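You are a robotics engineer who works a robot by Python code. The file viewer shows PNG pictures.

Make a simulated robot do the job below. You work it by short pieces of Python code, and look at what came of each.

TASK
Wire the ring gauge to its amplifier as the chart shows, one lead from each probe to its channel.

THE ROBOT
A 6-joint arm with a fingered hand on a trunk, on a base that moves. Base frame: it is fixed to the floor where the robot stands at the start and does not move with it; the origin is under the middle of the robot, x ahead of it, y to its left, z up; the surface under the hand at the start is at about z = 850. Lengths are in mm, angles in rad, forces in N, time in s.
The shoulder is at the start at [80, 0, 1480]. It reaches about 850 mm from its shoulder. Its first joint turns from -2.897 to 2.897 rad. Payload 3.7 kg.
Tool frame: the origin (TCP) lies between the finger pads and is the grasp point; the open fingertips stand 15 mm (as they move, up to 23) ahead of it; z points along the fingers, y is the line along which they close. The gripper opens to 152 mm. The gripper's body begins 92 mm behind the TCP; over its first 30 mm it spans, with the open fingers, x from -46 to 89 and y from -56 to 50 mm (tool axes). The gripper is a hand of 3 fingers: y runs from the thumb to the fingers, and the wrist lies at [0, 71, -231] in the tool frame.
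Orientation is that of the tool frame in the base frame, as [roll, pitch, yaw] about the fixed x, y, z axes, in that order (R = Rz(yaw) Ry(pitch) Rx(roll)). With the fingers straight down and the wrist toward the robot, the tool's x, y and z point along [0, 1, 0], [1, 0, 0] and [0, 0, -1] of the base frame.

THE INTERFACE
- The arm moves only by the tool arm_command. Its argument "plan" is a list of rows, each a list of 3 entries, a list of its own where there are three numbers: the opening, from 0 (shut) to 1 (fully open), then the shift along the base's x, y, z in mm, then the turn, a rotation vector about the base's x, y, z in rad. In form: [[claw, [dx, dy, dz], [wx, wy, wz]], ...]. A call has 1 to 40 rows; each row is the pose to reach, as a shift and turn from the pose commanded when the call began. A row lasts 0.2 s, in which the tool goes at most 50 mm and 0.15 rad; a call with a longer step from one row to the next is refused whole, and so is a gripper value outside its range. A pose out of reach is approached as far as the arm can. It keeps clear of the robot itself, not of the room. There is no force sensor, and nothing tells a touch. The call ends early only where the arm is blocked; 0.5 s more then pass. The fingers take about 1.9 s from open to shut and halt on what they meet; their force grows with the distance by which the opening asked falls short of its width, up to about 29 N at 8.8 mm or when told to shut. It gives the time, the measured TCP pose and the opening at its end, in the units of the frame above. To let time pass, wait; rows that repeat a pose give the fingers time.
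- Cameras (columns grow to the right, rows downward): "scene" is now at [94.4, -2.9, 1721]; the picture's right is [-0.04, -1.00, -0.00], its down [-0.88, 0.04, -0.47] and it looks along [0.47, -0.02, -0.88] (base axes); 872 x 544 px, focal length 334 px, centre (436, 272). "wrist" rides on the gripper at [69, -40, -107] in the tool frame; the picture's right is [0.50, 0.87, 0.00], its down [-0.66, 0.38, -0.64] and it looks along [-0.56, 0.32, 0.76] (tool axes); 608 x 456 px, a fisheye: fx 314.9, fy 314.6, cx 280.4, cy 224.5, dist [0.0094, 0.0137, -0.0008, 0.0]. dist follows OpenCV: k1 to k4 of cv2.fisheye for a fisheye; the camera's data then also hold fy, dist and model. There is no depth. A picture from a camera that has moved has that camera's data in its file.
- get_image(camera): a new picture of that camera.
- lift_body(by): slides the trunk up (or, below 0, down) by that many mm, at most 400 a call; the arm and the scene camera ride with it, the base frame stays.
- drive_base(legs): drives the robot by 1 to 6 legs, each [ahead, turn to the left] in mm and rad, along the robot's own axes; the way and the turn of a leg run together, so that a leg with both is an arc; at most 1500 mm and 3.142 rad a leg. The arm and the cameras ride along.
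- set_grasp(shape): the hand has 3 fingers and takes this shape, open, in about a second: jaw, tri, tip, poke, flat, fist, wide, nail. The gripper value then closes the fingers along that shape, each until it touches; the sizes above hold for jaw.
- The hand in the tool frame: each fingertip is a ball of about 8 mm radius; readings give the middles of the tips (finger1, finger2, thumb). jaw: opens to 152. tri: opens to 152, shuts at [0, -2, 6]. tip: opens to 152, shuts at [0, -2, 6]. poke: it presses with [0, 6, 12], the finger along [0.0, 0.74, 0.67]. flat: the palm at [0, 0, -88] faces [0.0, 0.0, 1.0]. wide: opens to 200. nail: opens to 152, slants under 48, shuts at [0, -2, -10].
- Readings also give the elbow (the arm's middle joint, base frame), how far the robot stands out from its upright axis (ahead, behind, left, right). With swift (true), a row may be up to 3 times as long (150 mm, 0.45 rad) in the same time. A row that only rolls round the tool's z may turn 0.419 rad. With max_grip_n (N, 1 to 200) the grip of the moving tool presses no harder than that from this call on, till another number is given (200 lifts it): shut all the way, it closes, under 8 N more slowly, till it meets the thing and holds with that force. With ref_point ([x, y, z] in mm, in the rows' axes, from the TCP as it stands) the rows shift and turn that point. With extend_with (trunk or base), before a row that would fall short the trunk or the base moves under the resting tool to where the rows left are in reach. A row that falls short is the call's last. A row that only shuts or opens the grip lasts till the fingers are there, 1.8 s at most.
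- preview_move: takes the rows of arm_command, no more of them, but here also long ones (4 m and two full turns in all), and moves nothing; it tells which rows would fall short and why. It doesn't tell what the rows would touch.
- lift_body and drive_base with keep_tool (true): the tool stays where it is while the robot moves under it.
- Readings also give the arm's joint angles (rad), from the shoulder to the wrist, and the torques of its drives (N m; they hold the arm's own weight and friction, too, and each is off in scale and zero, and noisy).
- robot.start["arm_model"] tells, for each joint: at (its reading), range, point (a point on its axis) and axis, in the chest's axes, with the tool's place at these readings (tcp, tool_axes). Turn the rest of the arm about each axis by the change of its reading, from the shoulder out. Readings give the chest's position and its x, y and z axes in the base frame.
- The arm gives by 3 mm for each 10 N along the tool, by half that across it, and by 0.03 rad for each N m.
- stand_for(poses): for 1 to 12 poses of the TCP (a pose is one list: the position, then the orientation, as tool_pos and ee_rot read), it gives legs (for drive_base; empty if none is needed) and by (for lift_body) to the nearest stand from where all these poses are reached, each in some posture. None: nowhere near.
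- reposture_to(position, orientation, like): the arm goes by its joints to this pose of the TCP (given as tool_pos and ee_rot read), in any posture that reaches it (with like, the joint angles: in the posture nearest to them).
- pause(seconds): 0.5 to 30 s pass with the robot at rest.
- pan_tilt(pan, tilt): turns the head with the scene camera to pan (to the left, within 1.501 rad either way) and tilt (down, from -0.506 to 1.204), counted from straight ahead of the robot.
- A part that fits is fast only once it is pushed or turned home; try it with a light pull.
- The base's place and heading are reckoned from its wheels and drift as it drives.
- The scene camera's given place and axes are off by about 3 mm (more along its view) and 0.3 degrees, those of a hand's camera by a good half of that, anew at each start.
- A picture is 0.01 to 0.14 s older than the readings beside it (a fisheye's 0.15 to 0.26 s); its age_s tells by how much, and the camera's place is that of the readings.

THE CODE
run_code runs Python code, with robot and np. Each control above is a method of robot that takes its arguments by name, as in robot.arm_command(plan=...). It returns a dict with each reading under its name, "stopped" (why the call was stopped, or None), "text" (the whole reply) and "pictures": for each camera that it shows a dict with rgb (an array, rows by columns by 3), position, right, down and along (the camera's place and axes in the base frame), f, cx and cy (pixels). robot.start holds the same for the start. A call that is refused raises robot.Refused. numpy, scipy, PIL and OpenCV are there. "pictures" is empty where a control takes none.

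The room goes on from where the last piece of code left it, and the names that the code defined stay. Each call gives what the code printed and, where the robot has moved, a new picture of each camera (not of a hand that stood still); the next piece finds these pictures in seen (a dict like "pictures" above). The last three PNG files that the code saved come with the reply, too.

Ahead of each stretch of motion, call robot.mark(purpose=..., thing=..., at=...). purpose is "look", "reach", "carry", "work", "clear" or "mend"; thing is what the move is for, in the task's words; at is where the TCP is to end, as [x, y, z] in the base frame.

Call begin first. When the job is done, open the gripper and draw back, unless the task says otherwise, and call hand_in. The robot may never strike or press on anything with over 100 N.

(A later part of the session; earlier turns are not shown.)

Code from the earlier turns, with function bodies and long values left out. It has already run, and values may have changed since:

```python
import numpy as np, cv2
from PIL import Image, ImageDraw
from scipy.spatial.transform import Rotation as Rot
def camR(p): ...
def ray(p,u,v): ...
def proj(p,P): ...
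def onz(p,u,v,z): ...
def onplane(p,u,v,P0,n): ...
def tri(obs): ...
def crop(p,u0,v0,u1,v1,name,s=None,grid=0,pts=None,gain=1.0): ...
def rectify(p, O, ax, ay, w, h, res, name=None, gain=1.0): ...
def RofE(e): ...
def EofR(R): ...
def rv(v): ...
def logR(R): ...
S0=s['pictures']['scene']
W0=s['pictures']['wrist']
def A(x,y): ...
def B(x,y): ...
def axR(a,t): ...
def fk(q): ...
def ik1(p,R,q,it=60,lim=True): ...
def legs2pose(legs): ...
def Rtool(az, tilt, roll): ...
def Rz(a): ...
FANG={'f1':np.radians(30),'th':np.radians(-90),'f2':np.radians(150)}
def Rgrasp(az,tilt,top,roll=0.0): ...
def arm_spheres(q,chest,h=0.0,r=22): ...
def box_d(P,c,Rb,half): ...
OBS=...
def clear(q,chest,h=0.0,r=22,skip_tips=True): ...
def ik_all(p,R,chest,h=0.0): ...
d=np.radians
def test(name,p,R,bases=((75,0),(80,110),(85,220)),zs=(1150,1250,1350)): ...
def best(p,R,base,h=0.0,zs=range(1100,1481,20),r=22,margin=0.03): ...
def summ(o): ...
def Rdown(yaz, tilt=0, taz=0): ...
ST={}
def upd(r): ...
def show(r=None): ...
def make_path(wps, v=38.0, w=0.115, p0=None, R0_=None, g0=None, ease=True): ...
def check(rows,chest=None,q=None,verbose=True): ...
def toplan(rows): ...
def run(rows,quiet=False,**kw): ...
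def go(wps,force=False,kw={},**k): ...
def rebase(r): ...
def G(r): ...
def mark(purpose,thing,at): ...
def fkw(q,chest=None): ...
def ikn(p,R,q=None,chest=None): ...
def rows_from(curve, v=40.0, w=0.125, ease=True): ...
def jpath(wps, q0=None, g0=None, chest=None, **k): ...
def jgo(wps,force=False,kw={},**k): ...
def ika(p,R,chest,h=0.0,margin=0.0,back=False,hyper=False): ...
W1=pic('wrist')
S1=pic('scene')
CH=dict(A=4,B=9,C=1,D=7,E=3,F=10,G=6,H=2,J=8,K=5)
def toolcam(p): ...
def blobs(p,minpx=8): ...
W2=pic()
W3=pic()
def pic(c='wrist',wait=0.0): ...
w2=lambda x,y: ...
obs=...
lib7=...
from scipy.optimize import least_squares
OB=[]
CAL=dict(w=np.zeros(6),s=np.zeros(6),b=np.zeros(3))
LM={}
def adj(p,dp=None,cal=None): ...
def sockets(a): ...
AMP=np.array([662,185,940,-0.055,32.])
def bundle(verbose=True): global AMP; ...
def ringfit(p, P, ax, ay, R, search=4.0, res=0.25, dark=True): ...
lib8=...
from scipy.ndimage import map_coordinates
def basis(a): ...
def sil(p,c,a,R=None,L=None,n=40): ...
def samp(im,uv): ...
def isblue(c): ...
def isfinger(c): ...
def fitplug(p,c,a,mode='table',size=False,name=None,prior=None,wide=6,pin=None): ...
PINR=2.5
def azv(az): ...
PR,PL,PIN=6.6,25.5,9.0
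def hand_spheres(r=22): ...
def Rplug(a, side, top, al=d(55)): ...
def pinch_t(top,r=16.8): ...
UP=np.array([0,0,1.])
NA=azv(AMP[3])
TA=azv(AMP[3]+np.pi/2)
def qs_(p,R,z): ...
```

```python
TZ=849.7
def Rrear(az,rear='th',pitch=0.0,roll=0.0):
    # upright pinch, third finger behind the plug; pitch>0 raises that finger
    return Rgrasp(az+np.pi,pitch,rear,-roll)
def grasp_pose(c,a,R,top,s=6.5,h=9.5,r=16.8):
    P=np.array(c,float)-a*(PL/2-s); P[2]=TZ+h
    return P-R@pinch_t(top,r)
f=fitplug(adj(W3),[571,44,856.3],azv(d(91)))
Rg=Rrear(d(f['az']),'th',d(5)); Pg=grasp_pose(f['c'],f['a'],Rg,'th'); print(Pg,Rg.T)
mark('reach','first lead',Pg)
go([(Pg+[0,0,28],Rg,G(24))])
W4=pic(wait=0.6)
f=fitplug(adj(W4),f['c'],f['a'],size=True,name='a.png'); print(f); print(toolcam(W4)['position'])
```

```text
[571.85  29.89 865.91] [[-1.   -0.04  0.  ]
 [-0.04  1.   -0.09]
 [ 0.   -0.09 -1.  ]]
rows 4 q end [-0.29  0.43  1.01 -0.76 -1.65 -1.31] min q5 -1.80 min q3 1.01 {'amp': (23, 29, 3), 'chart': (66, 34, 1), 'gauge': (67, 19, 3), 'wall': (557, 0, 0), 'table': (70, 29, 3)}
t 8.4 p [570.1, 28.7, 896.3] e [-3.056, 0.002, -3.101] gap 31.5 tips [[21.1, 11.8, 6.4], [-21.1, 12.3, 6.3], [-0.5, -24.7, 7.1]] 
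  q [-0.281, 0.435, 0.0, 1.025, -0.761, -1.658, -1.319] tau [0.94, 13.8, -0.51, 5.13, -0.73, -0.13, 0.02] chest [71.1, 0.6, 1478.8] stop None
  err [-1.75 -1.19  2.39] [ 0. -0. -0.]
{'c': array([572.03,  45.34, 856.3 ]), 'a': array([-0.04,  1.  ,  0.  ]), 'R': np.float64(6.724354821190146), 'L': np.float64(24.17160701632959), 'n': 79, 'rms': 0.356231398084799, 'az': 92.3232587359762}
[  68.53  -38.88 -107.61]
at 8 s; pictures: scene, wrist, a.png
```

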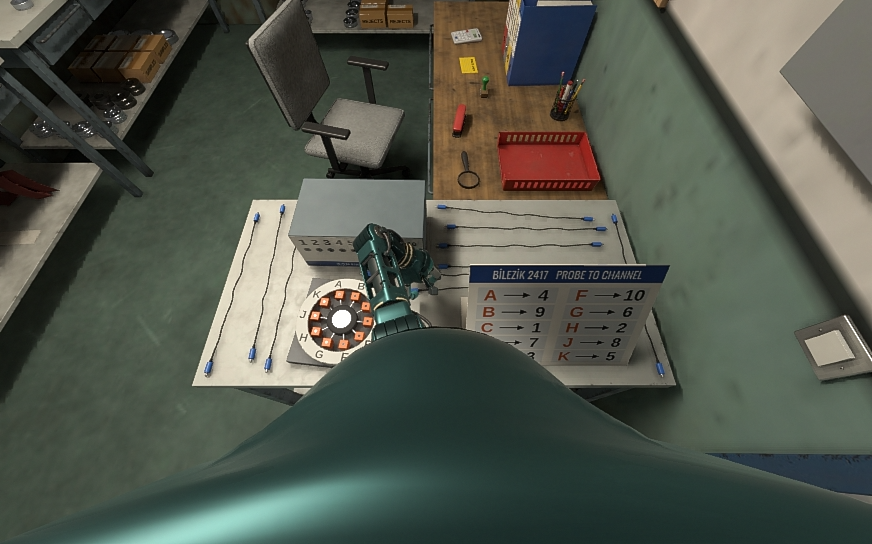

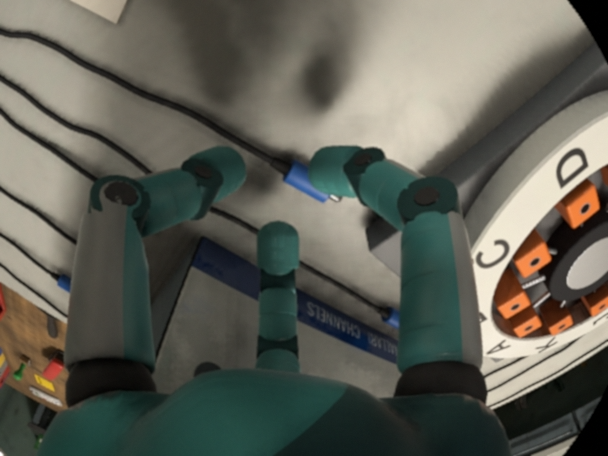

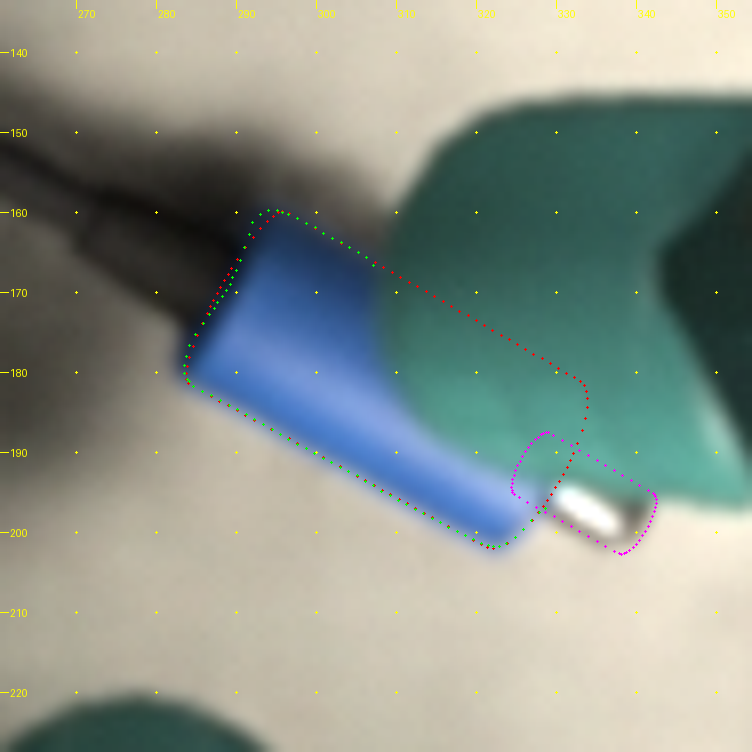

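```python
MNT=np.array([69.2,-40,-107.])
cs=[toolcam(w) for w in (W1,W2,W3,W4)]
CT=Rot.from_matrix([camR(c) for c in cs]).mean().as_matrix(); print(np.round(CT.T,4)); print([np.round(logR(camR(c)@CT.T)*1000,1) for c in cs])
_e=np.array([np.cos(d(-30)),np.sin(d(-30)),0]); _al=-_e*np.sin(d(40))+UP*np.cos(d(40)); _r=np.array([0.5,np.sqrt(3)/2,0])
CT=np.stack([_r,np.cross(_al,_r),_al],1); print(np.round(CT.T,4))
def tcam(p):
    q=dict(p); C=CT@rv(CAL['w'][3:]); q['position']=MNT+CT@CAL['w'][:3]; q['right'],q['down'],q['along']=C.T; return q
def toolpose(pa):
    # tool pose from an adjusted picture
    t=tcam(pa); R=camR(pa)@camR(t).T; return np.asarray(pa['position'])-R@t['position'],R
def drawtips(p,name,box=(190,130,380,290),rad=8):
    t=tcam(p); pts=[]
    for P in p['tips']:
        a=P-t['position']; a/=np.linalg.norm(a); u,v=basis(a)
        pts+=list(proj(t,[P+rad*(np.cos(x)*u+np.sin(x)*v) for x in np.linspace(0,6.28,16)]))+[proj(t,P)]
    crop(p,*box,name,grid=10,pts=pts,gain=1.4)
drawtips(W4,'a.png'); drawtips(W1,'b.png',(140,120,430,310))
```

```text
[[ 0.5   0.87 -0.  ]
 [-0.66  0.38 -0.64]
 [-0.56  0.32  0.77]]
[array([-0.4, -0. ,  1.6]), array([-0.9,  0.1,  0.5]), array([ 0.3, -1.4, -1.9]), array([ 1.1,  1.3, -0.2])]
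[[ 0.5   0.87  0.  ]
 [-0.66  0.38 -0.64]
 [-0.56  0.32  0.77]]
at 8 s; pictures: a.png, b.png
```

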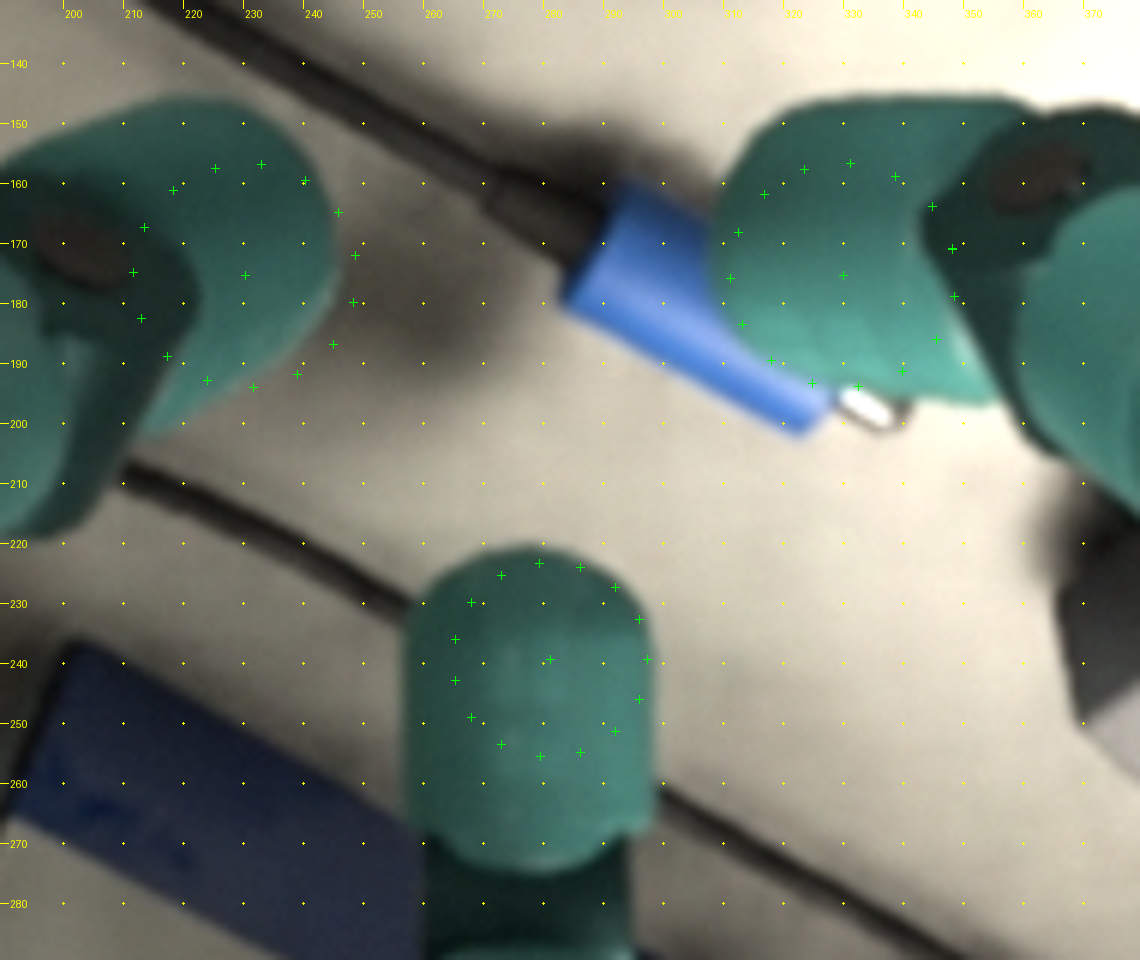

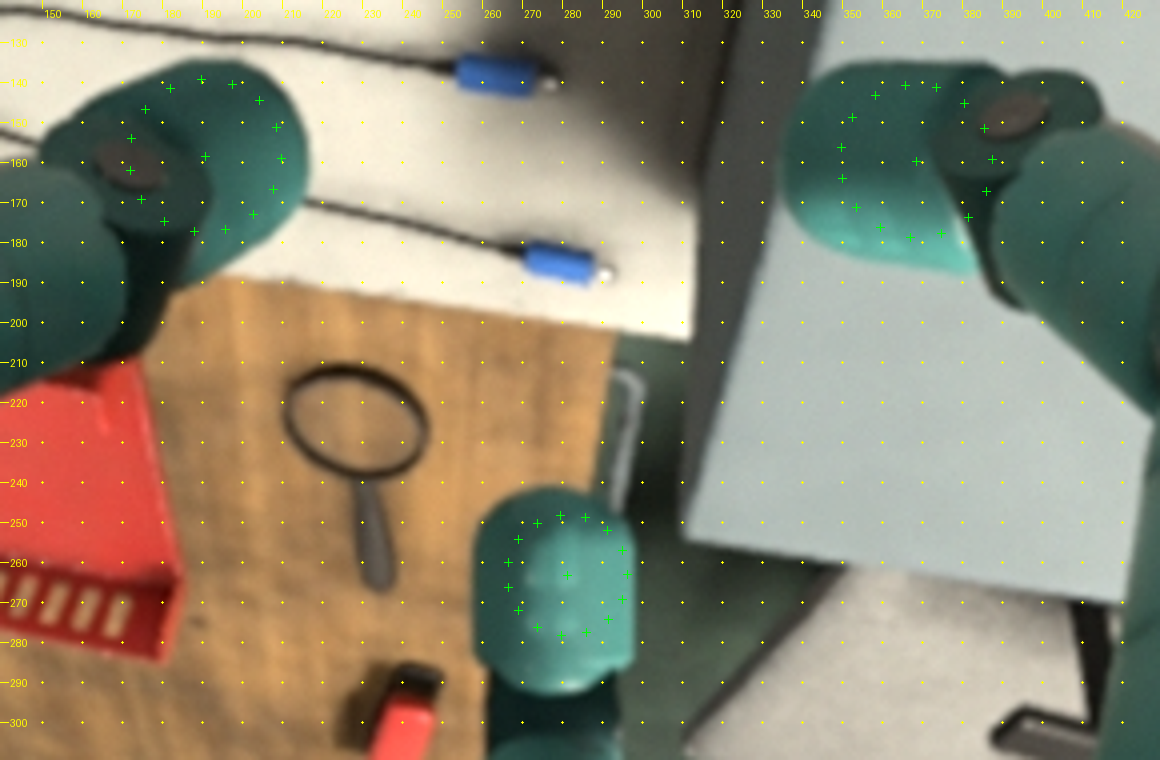

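```python
CAL['w'][0]+= (proj(tcam(W4),[0,0,6.])[0]-277.3)*133/315
print(CAL['w'],proj(tcam(W4),[0,0,6.]))
Wa=adj(W4); f=fitplug(Wa,f['c'],f['a']); tp,tR=toolpose(Wa); print(f['c'],f['az'],'tool',tp,'cmd',ST['cp'],'read',ST['p'])
Rg=Rrear(d(f['az']),'th',d(5)); Pg=grasp_pose(f['c'],f['a'],Rg,'th',h=10)
off=ST['cp']-tp; off[2]*=0.5; print(Pg,off)
go([(Pg+off,Rg,G(23))],force=True,v=20)
W5=pic(wait=0.6); print(toolpose(adj(W5))[0]); print(fitplug(adj(W5),f['c'],f['a']))
crop(W5,190,120,380,290,'a.png',grid=10,gain=1.4);
```

```text
[ 1.44 -0.38 -1.17 -0.   -0.   -0.  ] [277.47 199.38]
[571.14  47.11 856.3 ] 92.2870269659018 tool [570.62  29.82 896.74] cmd [571.85  29.89 893.91] read [570.1  28.7 896.3]
[571.7   33.03 866.41] [ 1.23  0.07 -1.41]
rows 2 q end [-0.29  0.5   0.78 -0.76 -1.53 -1.19] min q5 -1.59 min q3 0.78 {'amp': (22, 29, 1), 'chart': (79, 34, 0), 'gauge': (45, 19, 1), 'wall': (558, 0, 0), 'table': (41, 29, 1)}
t 9.2 p [572.8, 34.2, 866.8] e [-3.054, 0.002, -3.101] gap 29.5 tips [[21.1, 11.8, 6.4], [-19.4, 12.6, 6.5], [-0.3, -23.4, 6.1]] 
  q [-0.29, 0.49, 0.0, 0.813, -0.756, -1.55, -1.208] tau [0.59, 14.04, -0.67, 4.91, -0.69, -0.03, 0.05] chest [71.0, -0.7, 1478.5] stop None
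  err [-0.14  1.11  1.8 ] [-0. -0.  0.]
[570.32  33.87 867.94]
{'c': array([571.33,  47.24, 856.3 ]), 'a': array([0.07, 1.  , 0.  ]), 'R': 6.6, 'L': 25.5, 'n': 120, 'rms': 0.7914393967287536, 'az': 86.11165989549434}
at 9 s; pictures: scene, wrist, a.png
```

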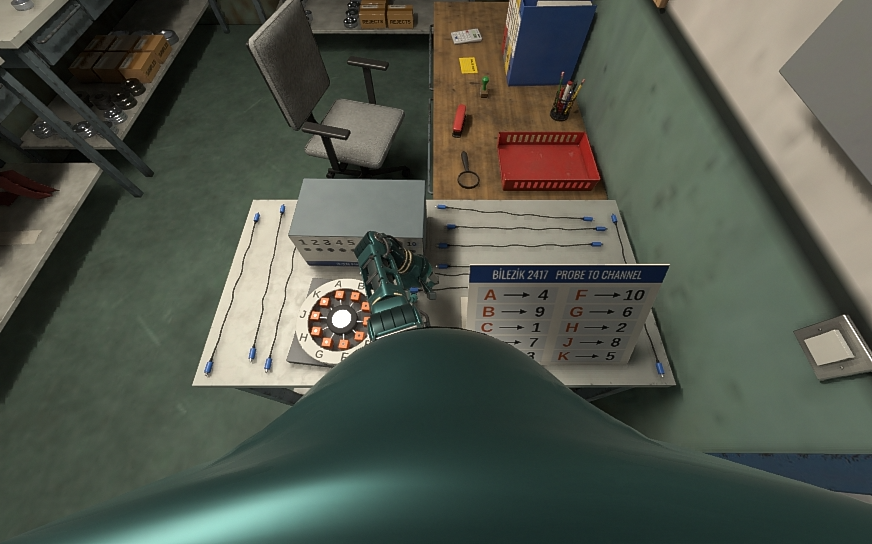

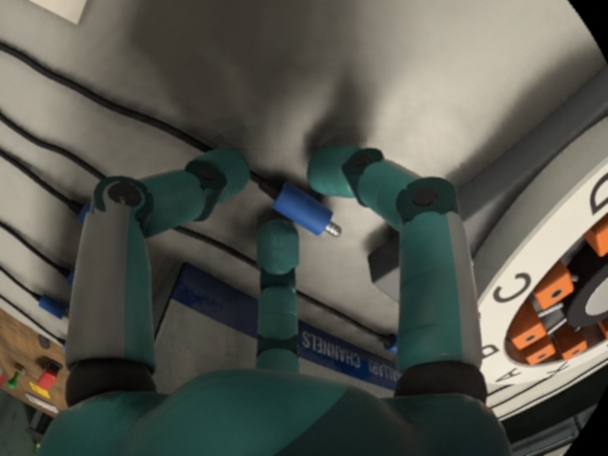

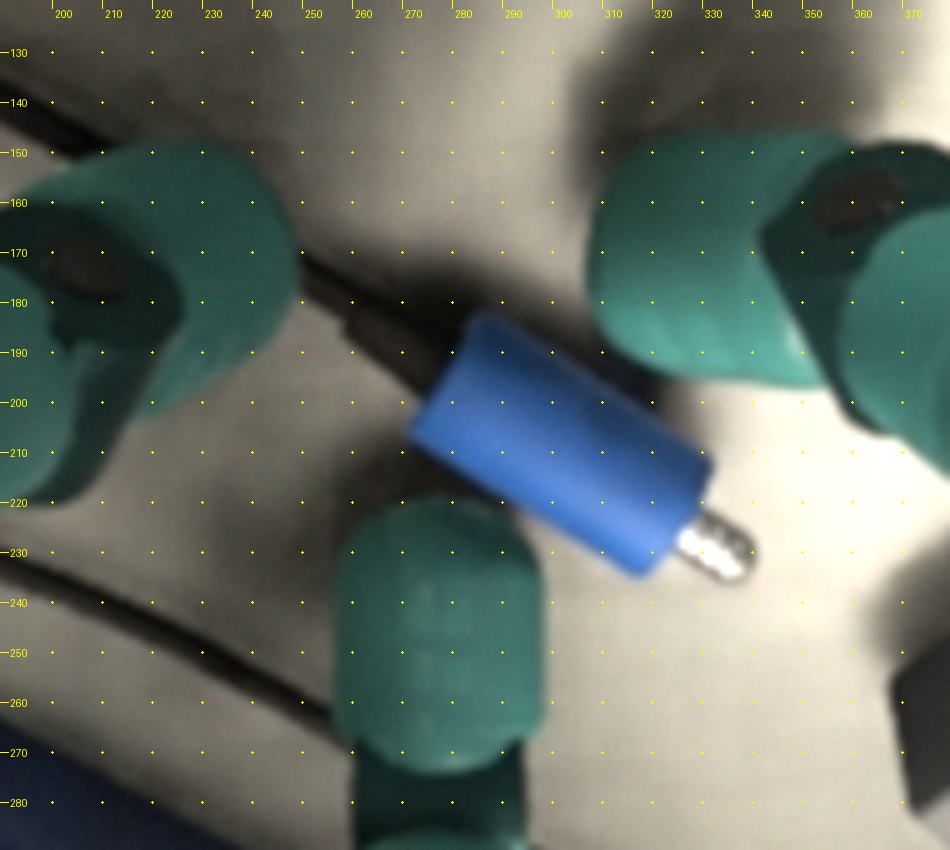

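```python
run([(ST['cp'],ST['cR'],G(14.5))],max_grip_n=15)
W6=pic(wait=0.6); print(toolpose(adj(W6))[0]); f6=fitplug(adj(W6),f['c'],f['a']); print(f6)
drawtips(W6,'a.png')
```

```text
t 10.4 p [572.5, 33.9, 866.4] e [-3.056, 0.002, -3.101] gap 13.7 tips [[5.7, 4.1, 2.4], [-6.1, 2.3, 1.5], [0.1, -7.9, 2.6]] 
  q [-0.288, 0.487, 0.0, 0.817, -0.754, -1.55, -1.208] tau [0.49, 14.69, -0.58, 4.67, -0.79, -0.06, 0.05] chest [71.2, -0.6, 1478.4] stop None
  err [-0.44  0.81  1.4 ] [ 0. -0.  0.]
[570.56  34.01 868.17]
{'c': array([570.67,  59.08, 856.3 ]), 'a': array([0.05, 1.  , 0.  ]), 'R': 6.6, 'L': 25.5, 'n': 73, 'rms': 0.5766670212271889, 'az': 87.40226866171156}
at 11 s; pictures: scene, wrist, a.png
```

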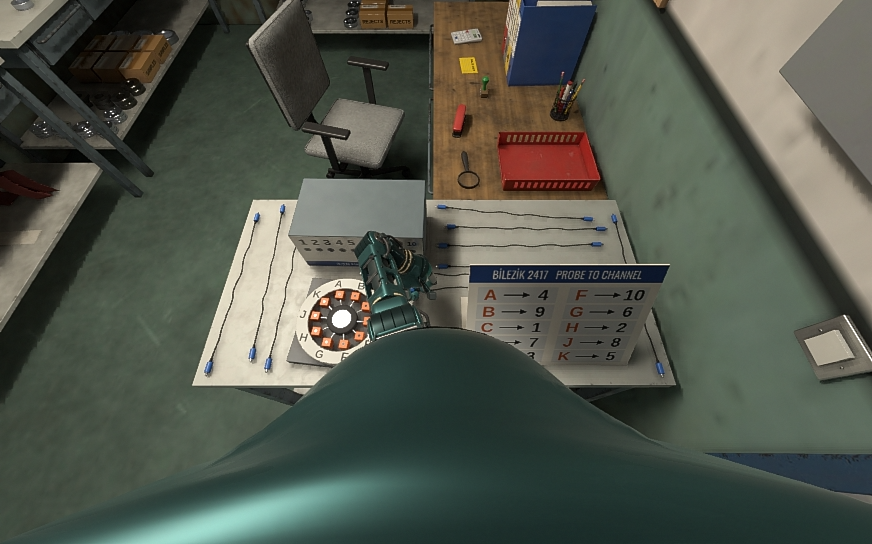

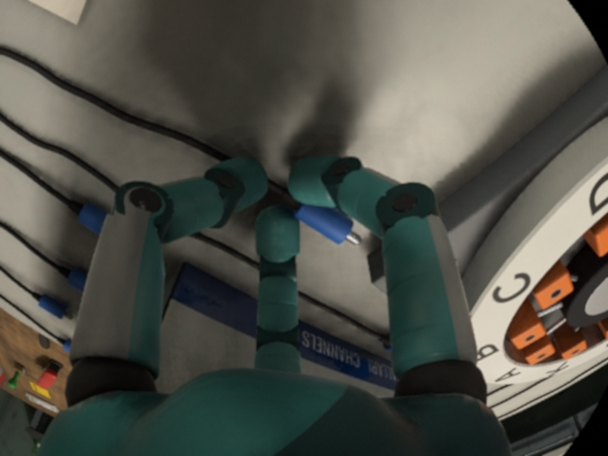

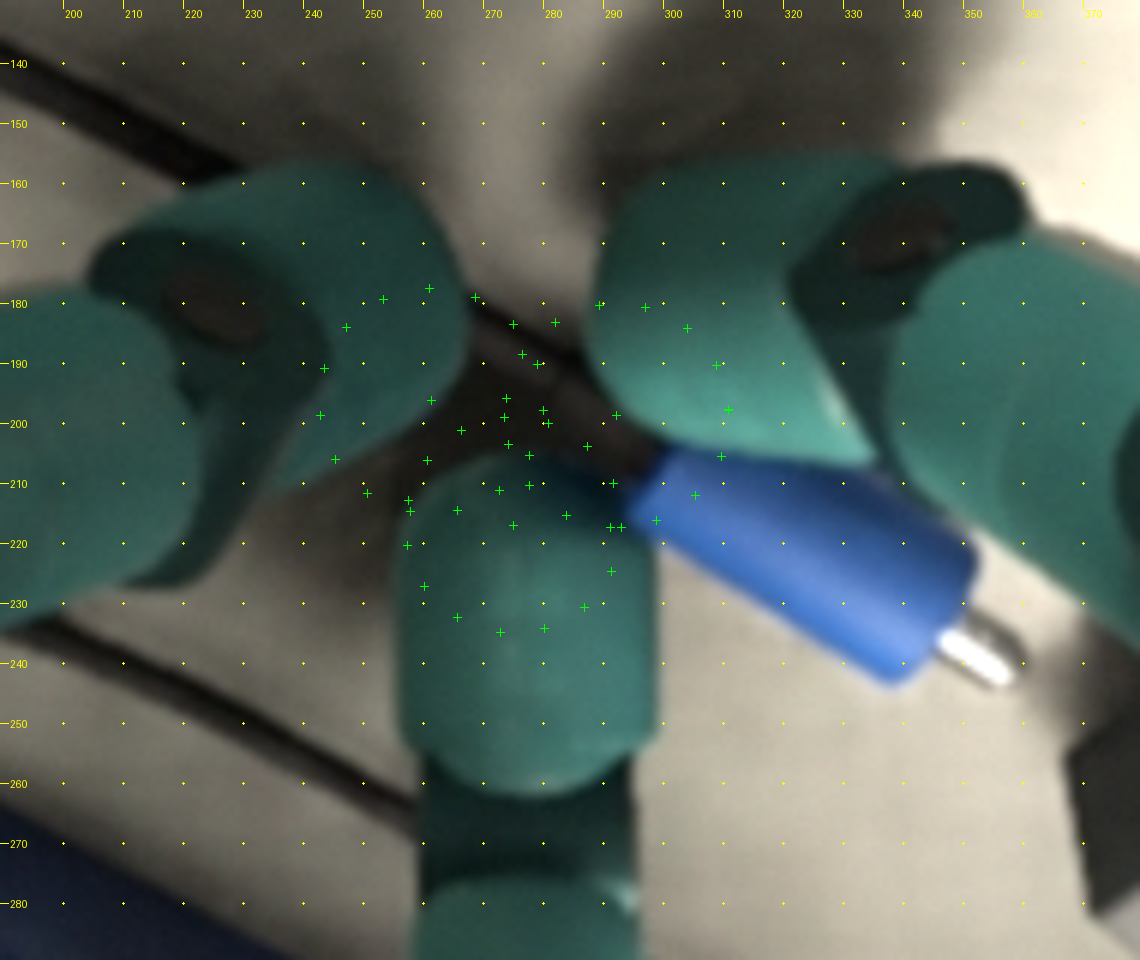

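```python
c9=f6['c']; az9=d(f6['az'])
def RJ(az,side,tilt=0.0):
    # side=-1: the two fingers on the plug's right (yaz=az-90); +1: on its left. tilt leans z toward the right of the plug
    return Rdown(az+side*np.pi/2,tilt,az-np.pi/2)
def J_pose(c,R,h=9.3,r=19.0):
    P=np.array(c,float); P0=P-R@np.array([0,14.5-r,6.0])
    tips=[R@np.array([r*np.cos(a),r*np.sin(a),6.0]) for a in FANG.values()]
    P0[2]=TZ+h-min(t[2] for t in tips); return P0
for side in(-1,1):
    for t in(0,3,6,9):
        R=RJ(az9,side,d(t)); P=J_pose(c9,R); R2=RJ(d(-10),side,d(t)); P2=J_pose([535,35,856],R2)
        print(side,t,P,[ (q,clear(q,ST['chest'],ST['h'],26)) for q in ika(P,R,ST['chest'],ST['h'])],ika(P+[0,0,25],R,ST['chest'],ST['h']),'| lay',ika(P2,R2,ST['chest'],ST['h']))
```

```text
-1 0 [575.16  58.88 865.  ] [] [] | lay [array([ 0.1 ,  0.24,  1.23,  0.7 , -1.45,  1.56])]
-1 3 [574.84  58.89 865.99] [] [array([-0.12,  0.71,  0.53,  0.1 , -1.88,  0.16])] | lay [array([ 0.07,  0.24,  1.25,  0.65, -1.44,  1.61])]
-1 6 [574.51  58.9  866.95] [(array([-0.13,  0.7 ,  0.46,  0.09, -1.74,  0.16]), {'amp': (37, 16), 'chart': (97, 10), 'gauge': (33, 19), 'wall': (556, 0), 'table': (40, 24)})] [array([-0.13,  0.61,  0.74,  0.1 , -1.94,  0.17])] | lay [array([ 0.03,  0.24,  1.26,  0.59, -1.44,  1.65])]
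-1 9 [574.17  58.92 867.9 ] [(array([-0.13,  0.59,  0.69,  0.09, -1.82,  0.17]), {'amp': (45, 29), 'chart': (92, 10), 'gauge': (34, 19), 'wall': (556, 0), 'table': (38, 24)})] [array([-0.13,  0.54,  0.88,  0.1 , -1.96,  0.18])] | lay [array([-0.  ,  0.25,  1.27,  0.54, -1.43,  1.69])]
1 0 [566.17  59.28 865.  ] [(array([-0.19,  0.17,  1.34, -0.2 , -0.83, -2.83]), {'amp': (19, 24), 'chart': (100, 12), 'gauge': (24, 29), 'wall': (556, 0), 'table': (44, 24)})] [array([-0.19,  0.16,  1.45, -0.18, -0.93, -2.86])] | lay [array([-0.27,  0.38,  1.02, -0.63, -1.71, -1.12])]
1 3 [565.86  59.3  865.49] [(array([-0.19,  0.13,  1.37, -0.23, -0.78, -2.8 ]), {'amp': (22, 24), 'chart': (103, 12), 'gauge': (23, 29), 'wall': (556, 0), 'table': (43, 29)})] [array([-0.19,  0.12,  1.48, -0.21, -0.88, -2.83])] | lay [array([-0.3 ,  0.41,  0.96, -0.66, -1.73, -1.08])]
1 6 [565.57  59.31 865.96] [(array([-0.2 ,  0.1 ,  1.4 , -0.26, -0.73, -2.77]), {'amp': (24, 24), 'chart': (105, 13), 'gauge': (22, 29), 'wall': (556, 0), 'table': (42, 29)})] [array([-0.2 ,  0.09,  1.51, -0.24, -0.82, -2.81])] | lay [array([-0.33,  0.44,  0.89, -0.7 , -1.74, -1.05])]
1 9 [565.29  59.32 866.41] [(array([-0.21,  0.07,  1.42, -0.31, -0.67, -2.73]), {'amp': (27, 24), 'chart': (106, 13), 'gauge': (20, 29), 'wall': (556, 0), 'table': (40, 29)}), (array([-0.21,  0.07,  1.42,  2.83,  0.67,  0.41]), {'amp': (27, 24), 'chart': (106, 13), 'gauge': (21, 29), 'wall': (556, 0), 'table': (41, 29)})] [array([-0.21,  0.05,  1.53, -0.28, -0.76, -2.77])] | lay [array([-0.35,  0.48,  0.8 , -0.73, -1.74, -1.  ])]
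at 11 s; pictures: none, as the robot has not moved
```

```python
OFF=np.array([1.0,0.2,-1.8])   # commanded minus true
Rj=RJ(az9,1,0); Pj=J_pose(c9,Rj)
mark('mend','first lead',Pj)
go([(ST['cp']+[0,0,22],None,G(22)),(Pj+OFF+[0,0,24],Rj,G(27))],force=True)
W7=pic(wait=0.6); Wa=adj(W7); tp,tR=toolpose(Wa); f=fitplug(Wa,c9,azv(az9),name='a.png',size=True); print(f,tp,ST['cp']-tp)
```

```text
rows 15 q end [-0.19  0.16  1.43 -0.18 -0.92 -2.85] min q5 -1.60 min q3 0.89 {'amp': (17, 24, 12), 'chart': (71, 34, 3), 'gauge': (44, 29, 7), 'wall': (556, 0, 0), 'table': (56, 29, 0)}
t 14.4 p [564.0, 59.7, 888.4] e [3.14, 0.004, -1.614] gap 37.5 tips [[24.4, 13.7, 6.4], [-24.0, 13.8, 6.0], [0.0, -27.1, 5.9]] 
  q [-0.18, 0.154, 0.0, 1.447, -0.175, -0.923, -2.861] tau [0.77, 10.93, -0.66, 6.31, -0.31, 0.75, 0.11] chest [71.2, -0.7, 1478.4] stop None
  err [-3.17  0.22  1.2 ] [0. 0. 0.]
{'c': array([569.44,  60.37, 856.3 ]), 'a': array([-0.06,  1.  ,  0.  ]), 'R': np.float64(6.547711562081649), 'L': np.float64(21.881798451128784), 'n': 110, 'rms': 0.34437513671325987, 'az': 93.20049516163613} [565.04  61.14 889.42] [ 2.13 -1.66 -2.22]
at 14 s; pictures: scene, wrist, a.png
```

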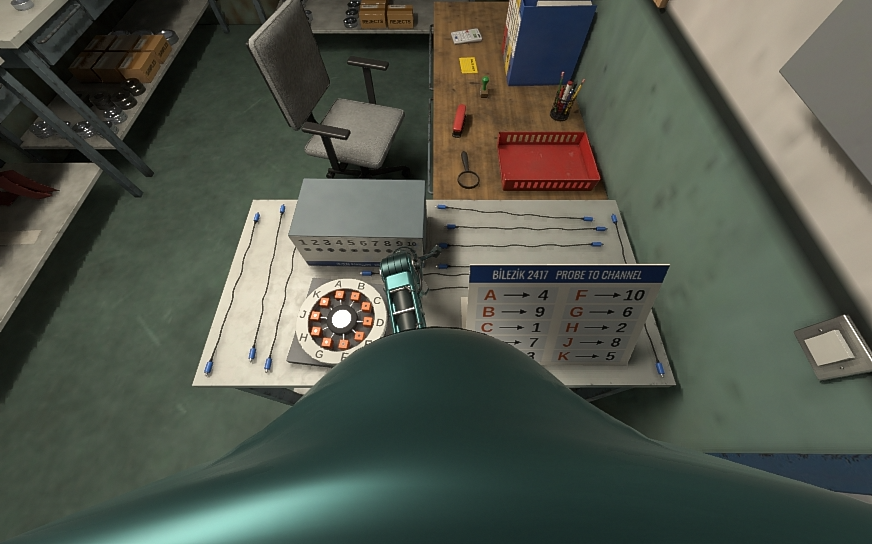

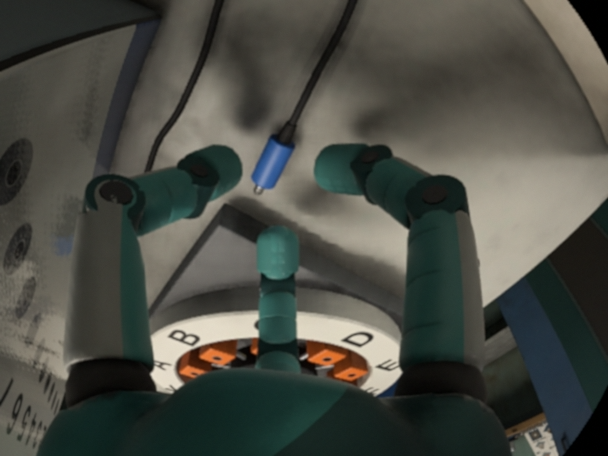

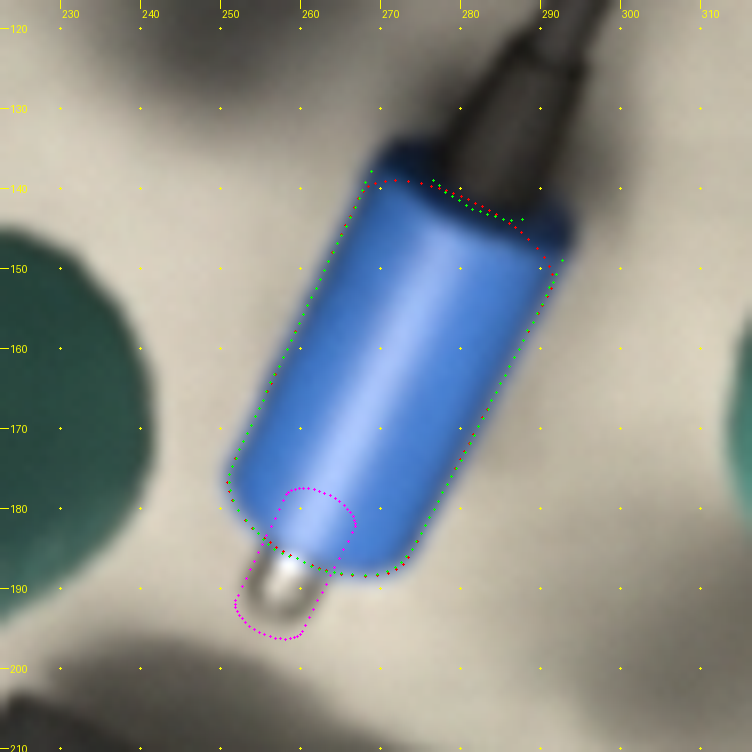

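```python
src=open('lib8.py').read()
src=src.replace("        E=[]; keep=[]\n        for i in range(len(uv)):\n",
"""        E=[]; keep=[]
        hid=[]
        for cc_,rr_,ll_ in ((c-a*(L/2+6),4.6,12.0),(c+a*(L/2+4.5),3.0,9.0)):
            if (np.asarray(p['position'])-cc_)@(cc_-c)>-30*np.linalg.norm(cc_-c): hid.append(cv2.convexHull(proj(p,sil(p,cc_,a,rr_,ll_,16)[0]).astype(np.float32)))
        for i in range(len(uv)):
            if any(cv2.pointPolygonTest(h_,(float(uv[i,0]),float(uv[i,1])),True)>-1.0 for h_ in hid): continue
""").replace("PR,PL,PIN=7.0,28.0,10.0","PR,PL,PIN=6.6,25.5,8.5")
open('lib8.py','w').write(src); exec(src)
f=fitplug(Wa,c9,azv(az9),size=True); print(f)
f=fitplug(Wa,c9,azv(az9)); print(f)
OFF=0.5*OFF+0.5*(ST['cp']-tp)
Rj=RJ(d(f['az']),1,0); Pj=J_pose(f['c'],Rj); off=ST['cp']-tp; off[2]=OFF[2]
go([(Pj+off,Rj,None)],force=True,v=20)
run([(ST['cp'],ST['cR'],G(15))],max_grip_n=10)
W8=pic(wait=0.6); Wa=adj(W8); print(toolpose(Wa)[0]); f8=fitplug(Wa,f['c'],f['a']); print(f8)
drawtips(W8,'a.png')
```

```text
{'c': array([569.51,  59.13, 856.3 ]), 'a': array([-0.06,  1.  ,  0.  ]), 'R': np.float64(6.538157211680304), 'L': np.float64(24.370607549173943), 'n': 107, 'rms': 0.1505083919333862, 'az': 93.29254882605497}
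{'c': array([569.55,  58.63, 856.3 ]), 'a': array([-0.06,  1.  ,  0.  ]), 'R': 6.6, 'L': 25.5, 'n': 109, 'rms': 0.34924972626915257, 'az': 93.34751369295151}
row 1 no IK near [-0.17  0.16  1.38 -0.14 -0.86 -2.93] [567.19  56.71 862.99]
t 15.2 p [565.1, 57.7, 865.4] e [3.138, 0.006, -1.518] gap 37.6 tips [[24.4, 13.7, 6.4], [-24.0, 13.8, 6.0], [0.0, -27.1, 5.9]] 
  q [-0.152, 0.161, 0.0, 1.349, -0.082, -0.819, -3.007] tau [0.96, 10.84, -0.7, 5.94, -0.22, 0.77, 0.02] chest [71.2, -0.8, 1478.5] stop None
  err [-2.09  0.99  2.41] [ 0.01  0.   -0.01]
t 16.1 p [564.8, 57.8, 865.4] e [3.14, 0.006, -1.52] gap 19.6 tips [[16.4, 9.3, 5.6], [-15.0, 8.7, 5.6], [-0.9, -17.3, 5.6]] 
  q [-0.152, 0.159, 0.0, 1.351, -0.082, -0.819, -3.007] tau [0.48, 10.85, -0.62, 5.53, -0.37, 0.77, 0.1] chest [71.1, -0.6, 1478.4] stop None
  err [-2.39  1.09  2.41] [ 0.01  0.   -0.01]
[564.75  57.71 865.1 ]
{'c': array([569.01,  56.66, 856.3 ]), 'a': array([-0.11,  0.99,  0.  ]), 'R': 6.6, 'L': 25.5, 'n': 51, 'rms': 0.3797184128028678, 'az': 96.16964803054549}
at 16 s; pictures: scene, wrist, a.png
```

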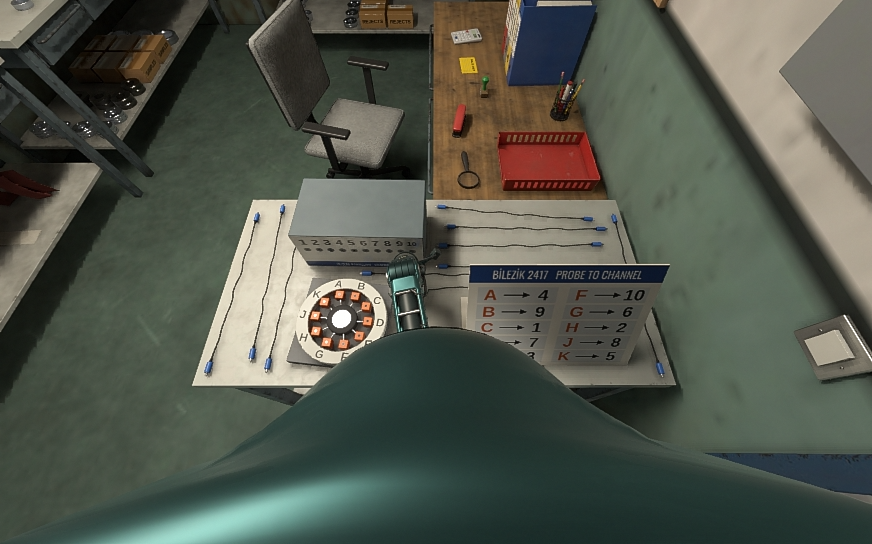

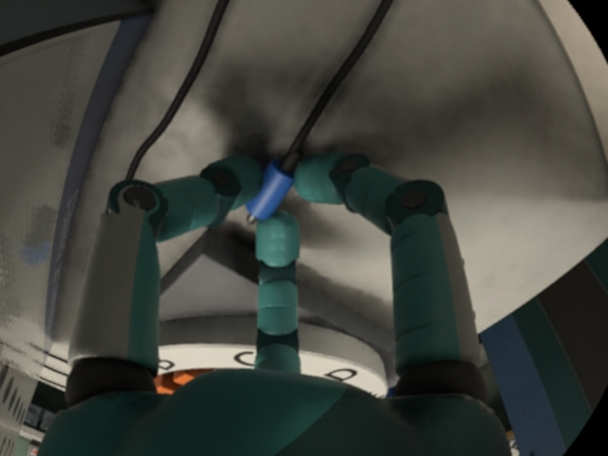

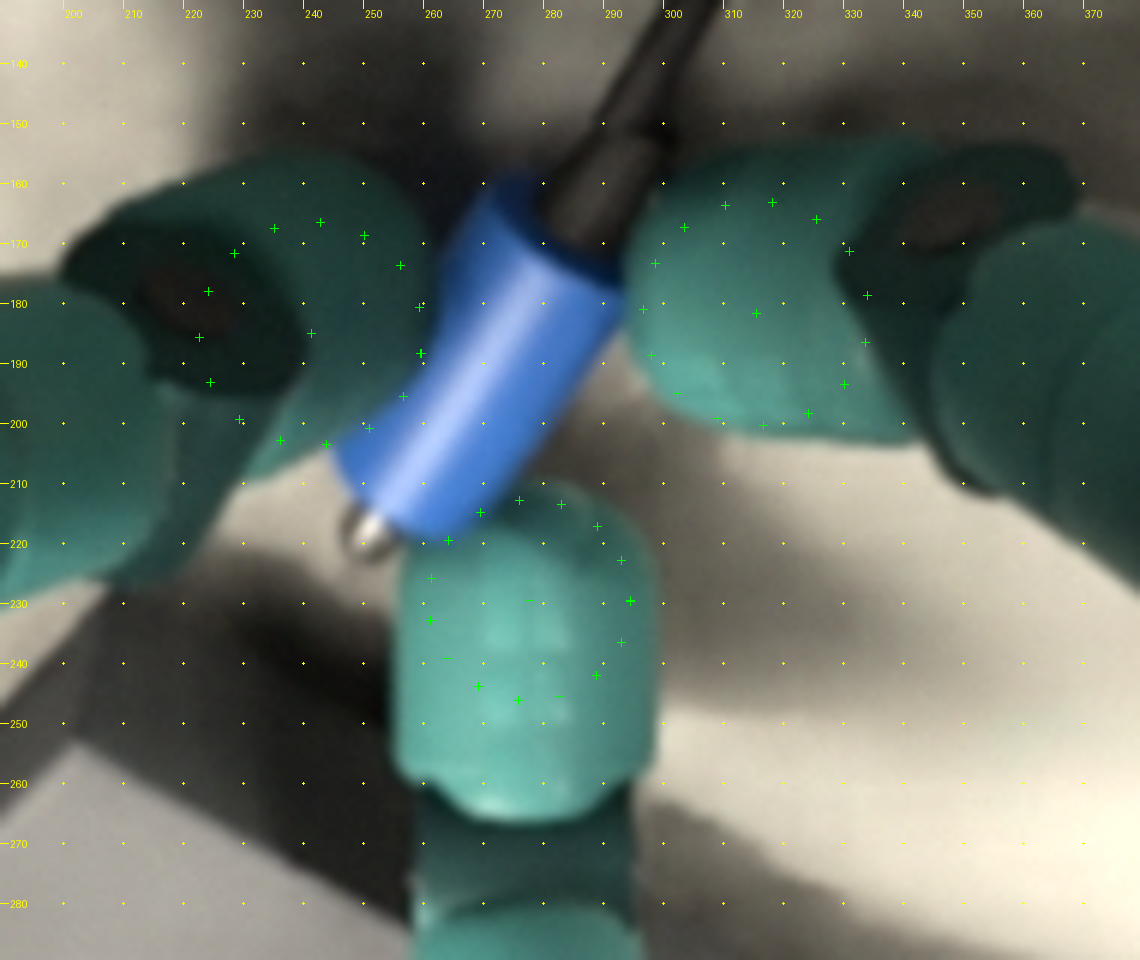

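```python
PL=25.0
def JP_(c,az,dz=0,side=1,tilt=0.0):
    R=RJ(az,side,tilt); return (J_pose(c,R)+OFF+[0,0,dz],R,None)
OFF=np.array([2.0,-0.5,-2.0])
mark('carry','first lead',[530,45,866])
go([JP_([565,58,0],d(85),25),JP_([490,55,0],d(35),40),JP_([490,50,0],d(0),25),JP_([530,45,0],d(-10),4)],force=True)
W9=pic(wait=0.6); Wa=adj(W9); print(toolpose(Wa)[0]); 
crop(W9,0,0,608,456,'a.png',gain=1.3);
```

```text
rows 17 q end [-0.3   0.38  1.03 -0.62 -1.73 -1.1 ] min q5 -1.81 min q3 1.03 {'amp': (23, 24, 0), 'chart': (48, 34, 7), 'gauge': (34, 29, 0), 'wall': (556, 0, 0), 'table': (46, 29, 16)}
t 20.2 p [531.5, 48.5, 869.2] e [3.14, -0.004, 2.967] gap 19.2 tips [[12.9, 6.8, 3.8], [-14.1, 7.6, 4.8], [1.0, -16.0, 6.6]] 
  q [-0.291, 0.372, 0.0, 1.049, -0.62, -1.745, -1.112] tau [0.35, 12.96, -0.68, 5.16, -0.79, -0.23, 0.01] chest [71.0, -0.9, 1478.8] stop None
  err [-1.28 -0.43  2.2 ] [ 0.  0. -0.]
[531.08  48.88 869.12]
at 20 s; pictures: scene, wrist, a.png
```

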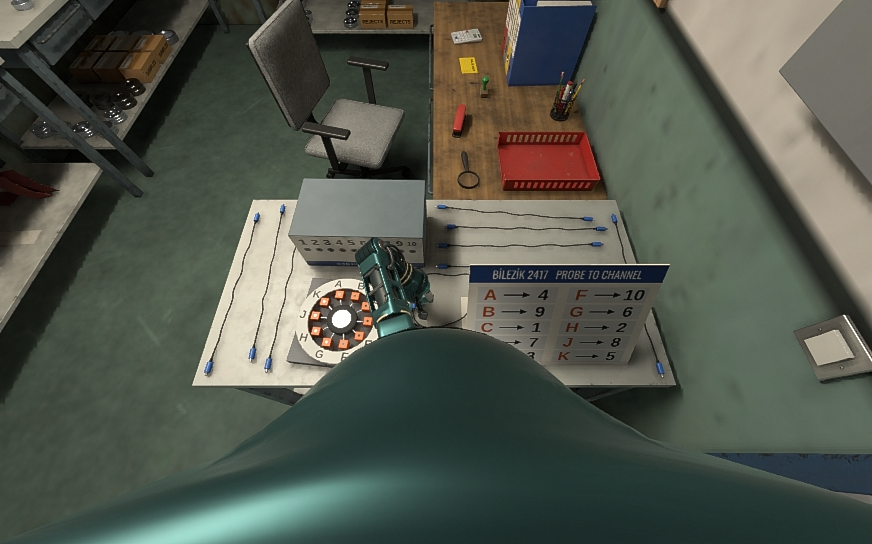

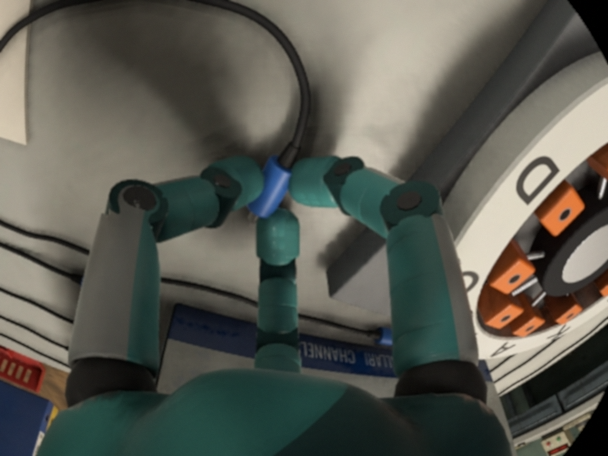

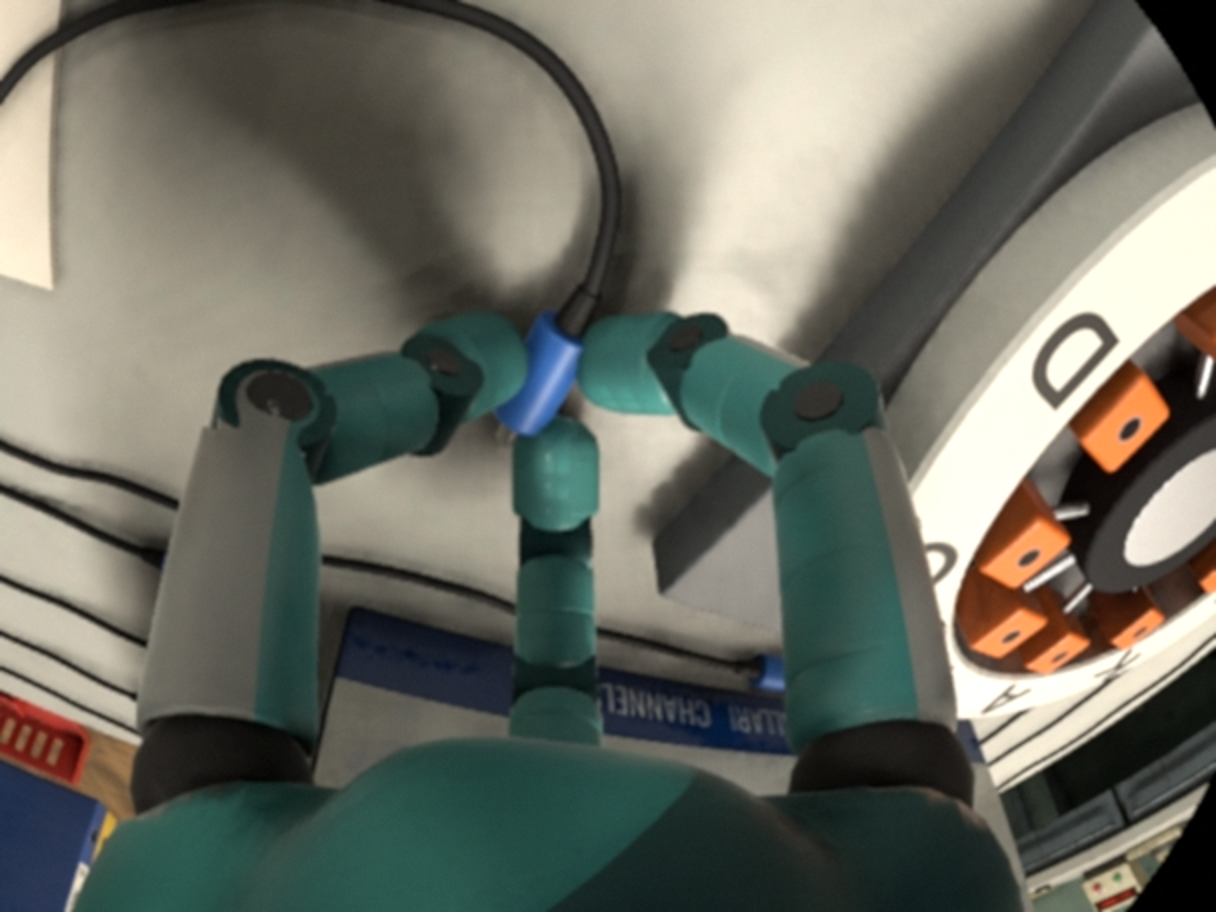

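```python
run([(ST['cp']+[0,0,-3.5],ST['cR'],ST['cg'])],quiet=True)
mark('clear','first lead',ST['cp']+[0,0,30])
run([(ST['cp'],ST['cR'],G(25))],quiet=True)
go([(ST['cp']+[0,0,26],None,None)],force=True,v=20)
W10=pic(wait=0.6); Wa=adj(W10); print(toolpose(Wa)[0]); 
def findplugs(pa,zmax=None):
    o=[]
    for c,a in blobs(pa,25):
        if a<4000 and ray(pa,*c)[2]<-0.15: o.append((onz(pa,*c,TZ+6.6),a,c))
    return o
for o in findplugs(Wa): print(o)
crop(W10,0,0,608,456,'a.png',gain=1.3);
```

```text
rows 2 q end [-0.3   0.36  1.15 -0.63 -1.81 -1.16] min q5 -1.81 min q3 1.08 {'amp': (57, 29, 0), 'chart': (87, 34, 1), 'gauge': (43, 19, 0), 'wall': (557, 0, 0), 'table': (55, 29, 0)}
t 23.5 p [530.6, 48.8, 893.4] e [3.141, -0.002, 2.968] gap 33.8 tips [[22.3, 12.5, 6.2], [-22.1, 12.8, 5.5], [-0.3, -24.3, 5.4]] 
  q [-0.295, 0.353, 0.0, 1.171, -0.634, -1.827, -1.173] tau [0.31, 12.7, -0.66, 5.26, -0.73, -0.16, 0.02] chest [70.2, -0.5, 1479.3] stop None
  err [-2.18 -0.13  3.9 ] [0. 0. 0.]
[530.68  50.09 891.33]
(array([525.97,  60.86, 856.3 ]), np.int32(643), array([300.54, 165.88]))
(array([661.52,  18.09, 856.3 ]), np.int32(26), array([182.77, 296.5 ]))
(array([663.91,  48.75, 856.3 ]), np.int32(56), array([219.96, 307.3 ]))
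(array([627.47, 179.42, 856.3 ]), np.int32(245), array([384.4 , 312.25]))
(array([677.61, 171.09, 856.3 ]), np.int32(441), array([347.22, 339.78]))
at 24 s; pictures: scene, wrist, a.png
```

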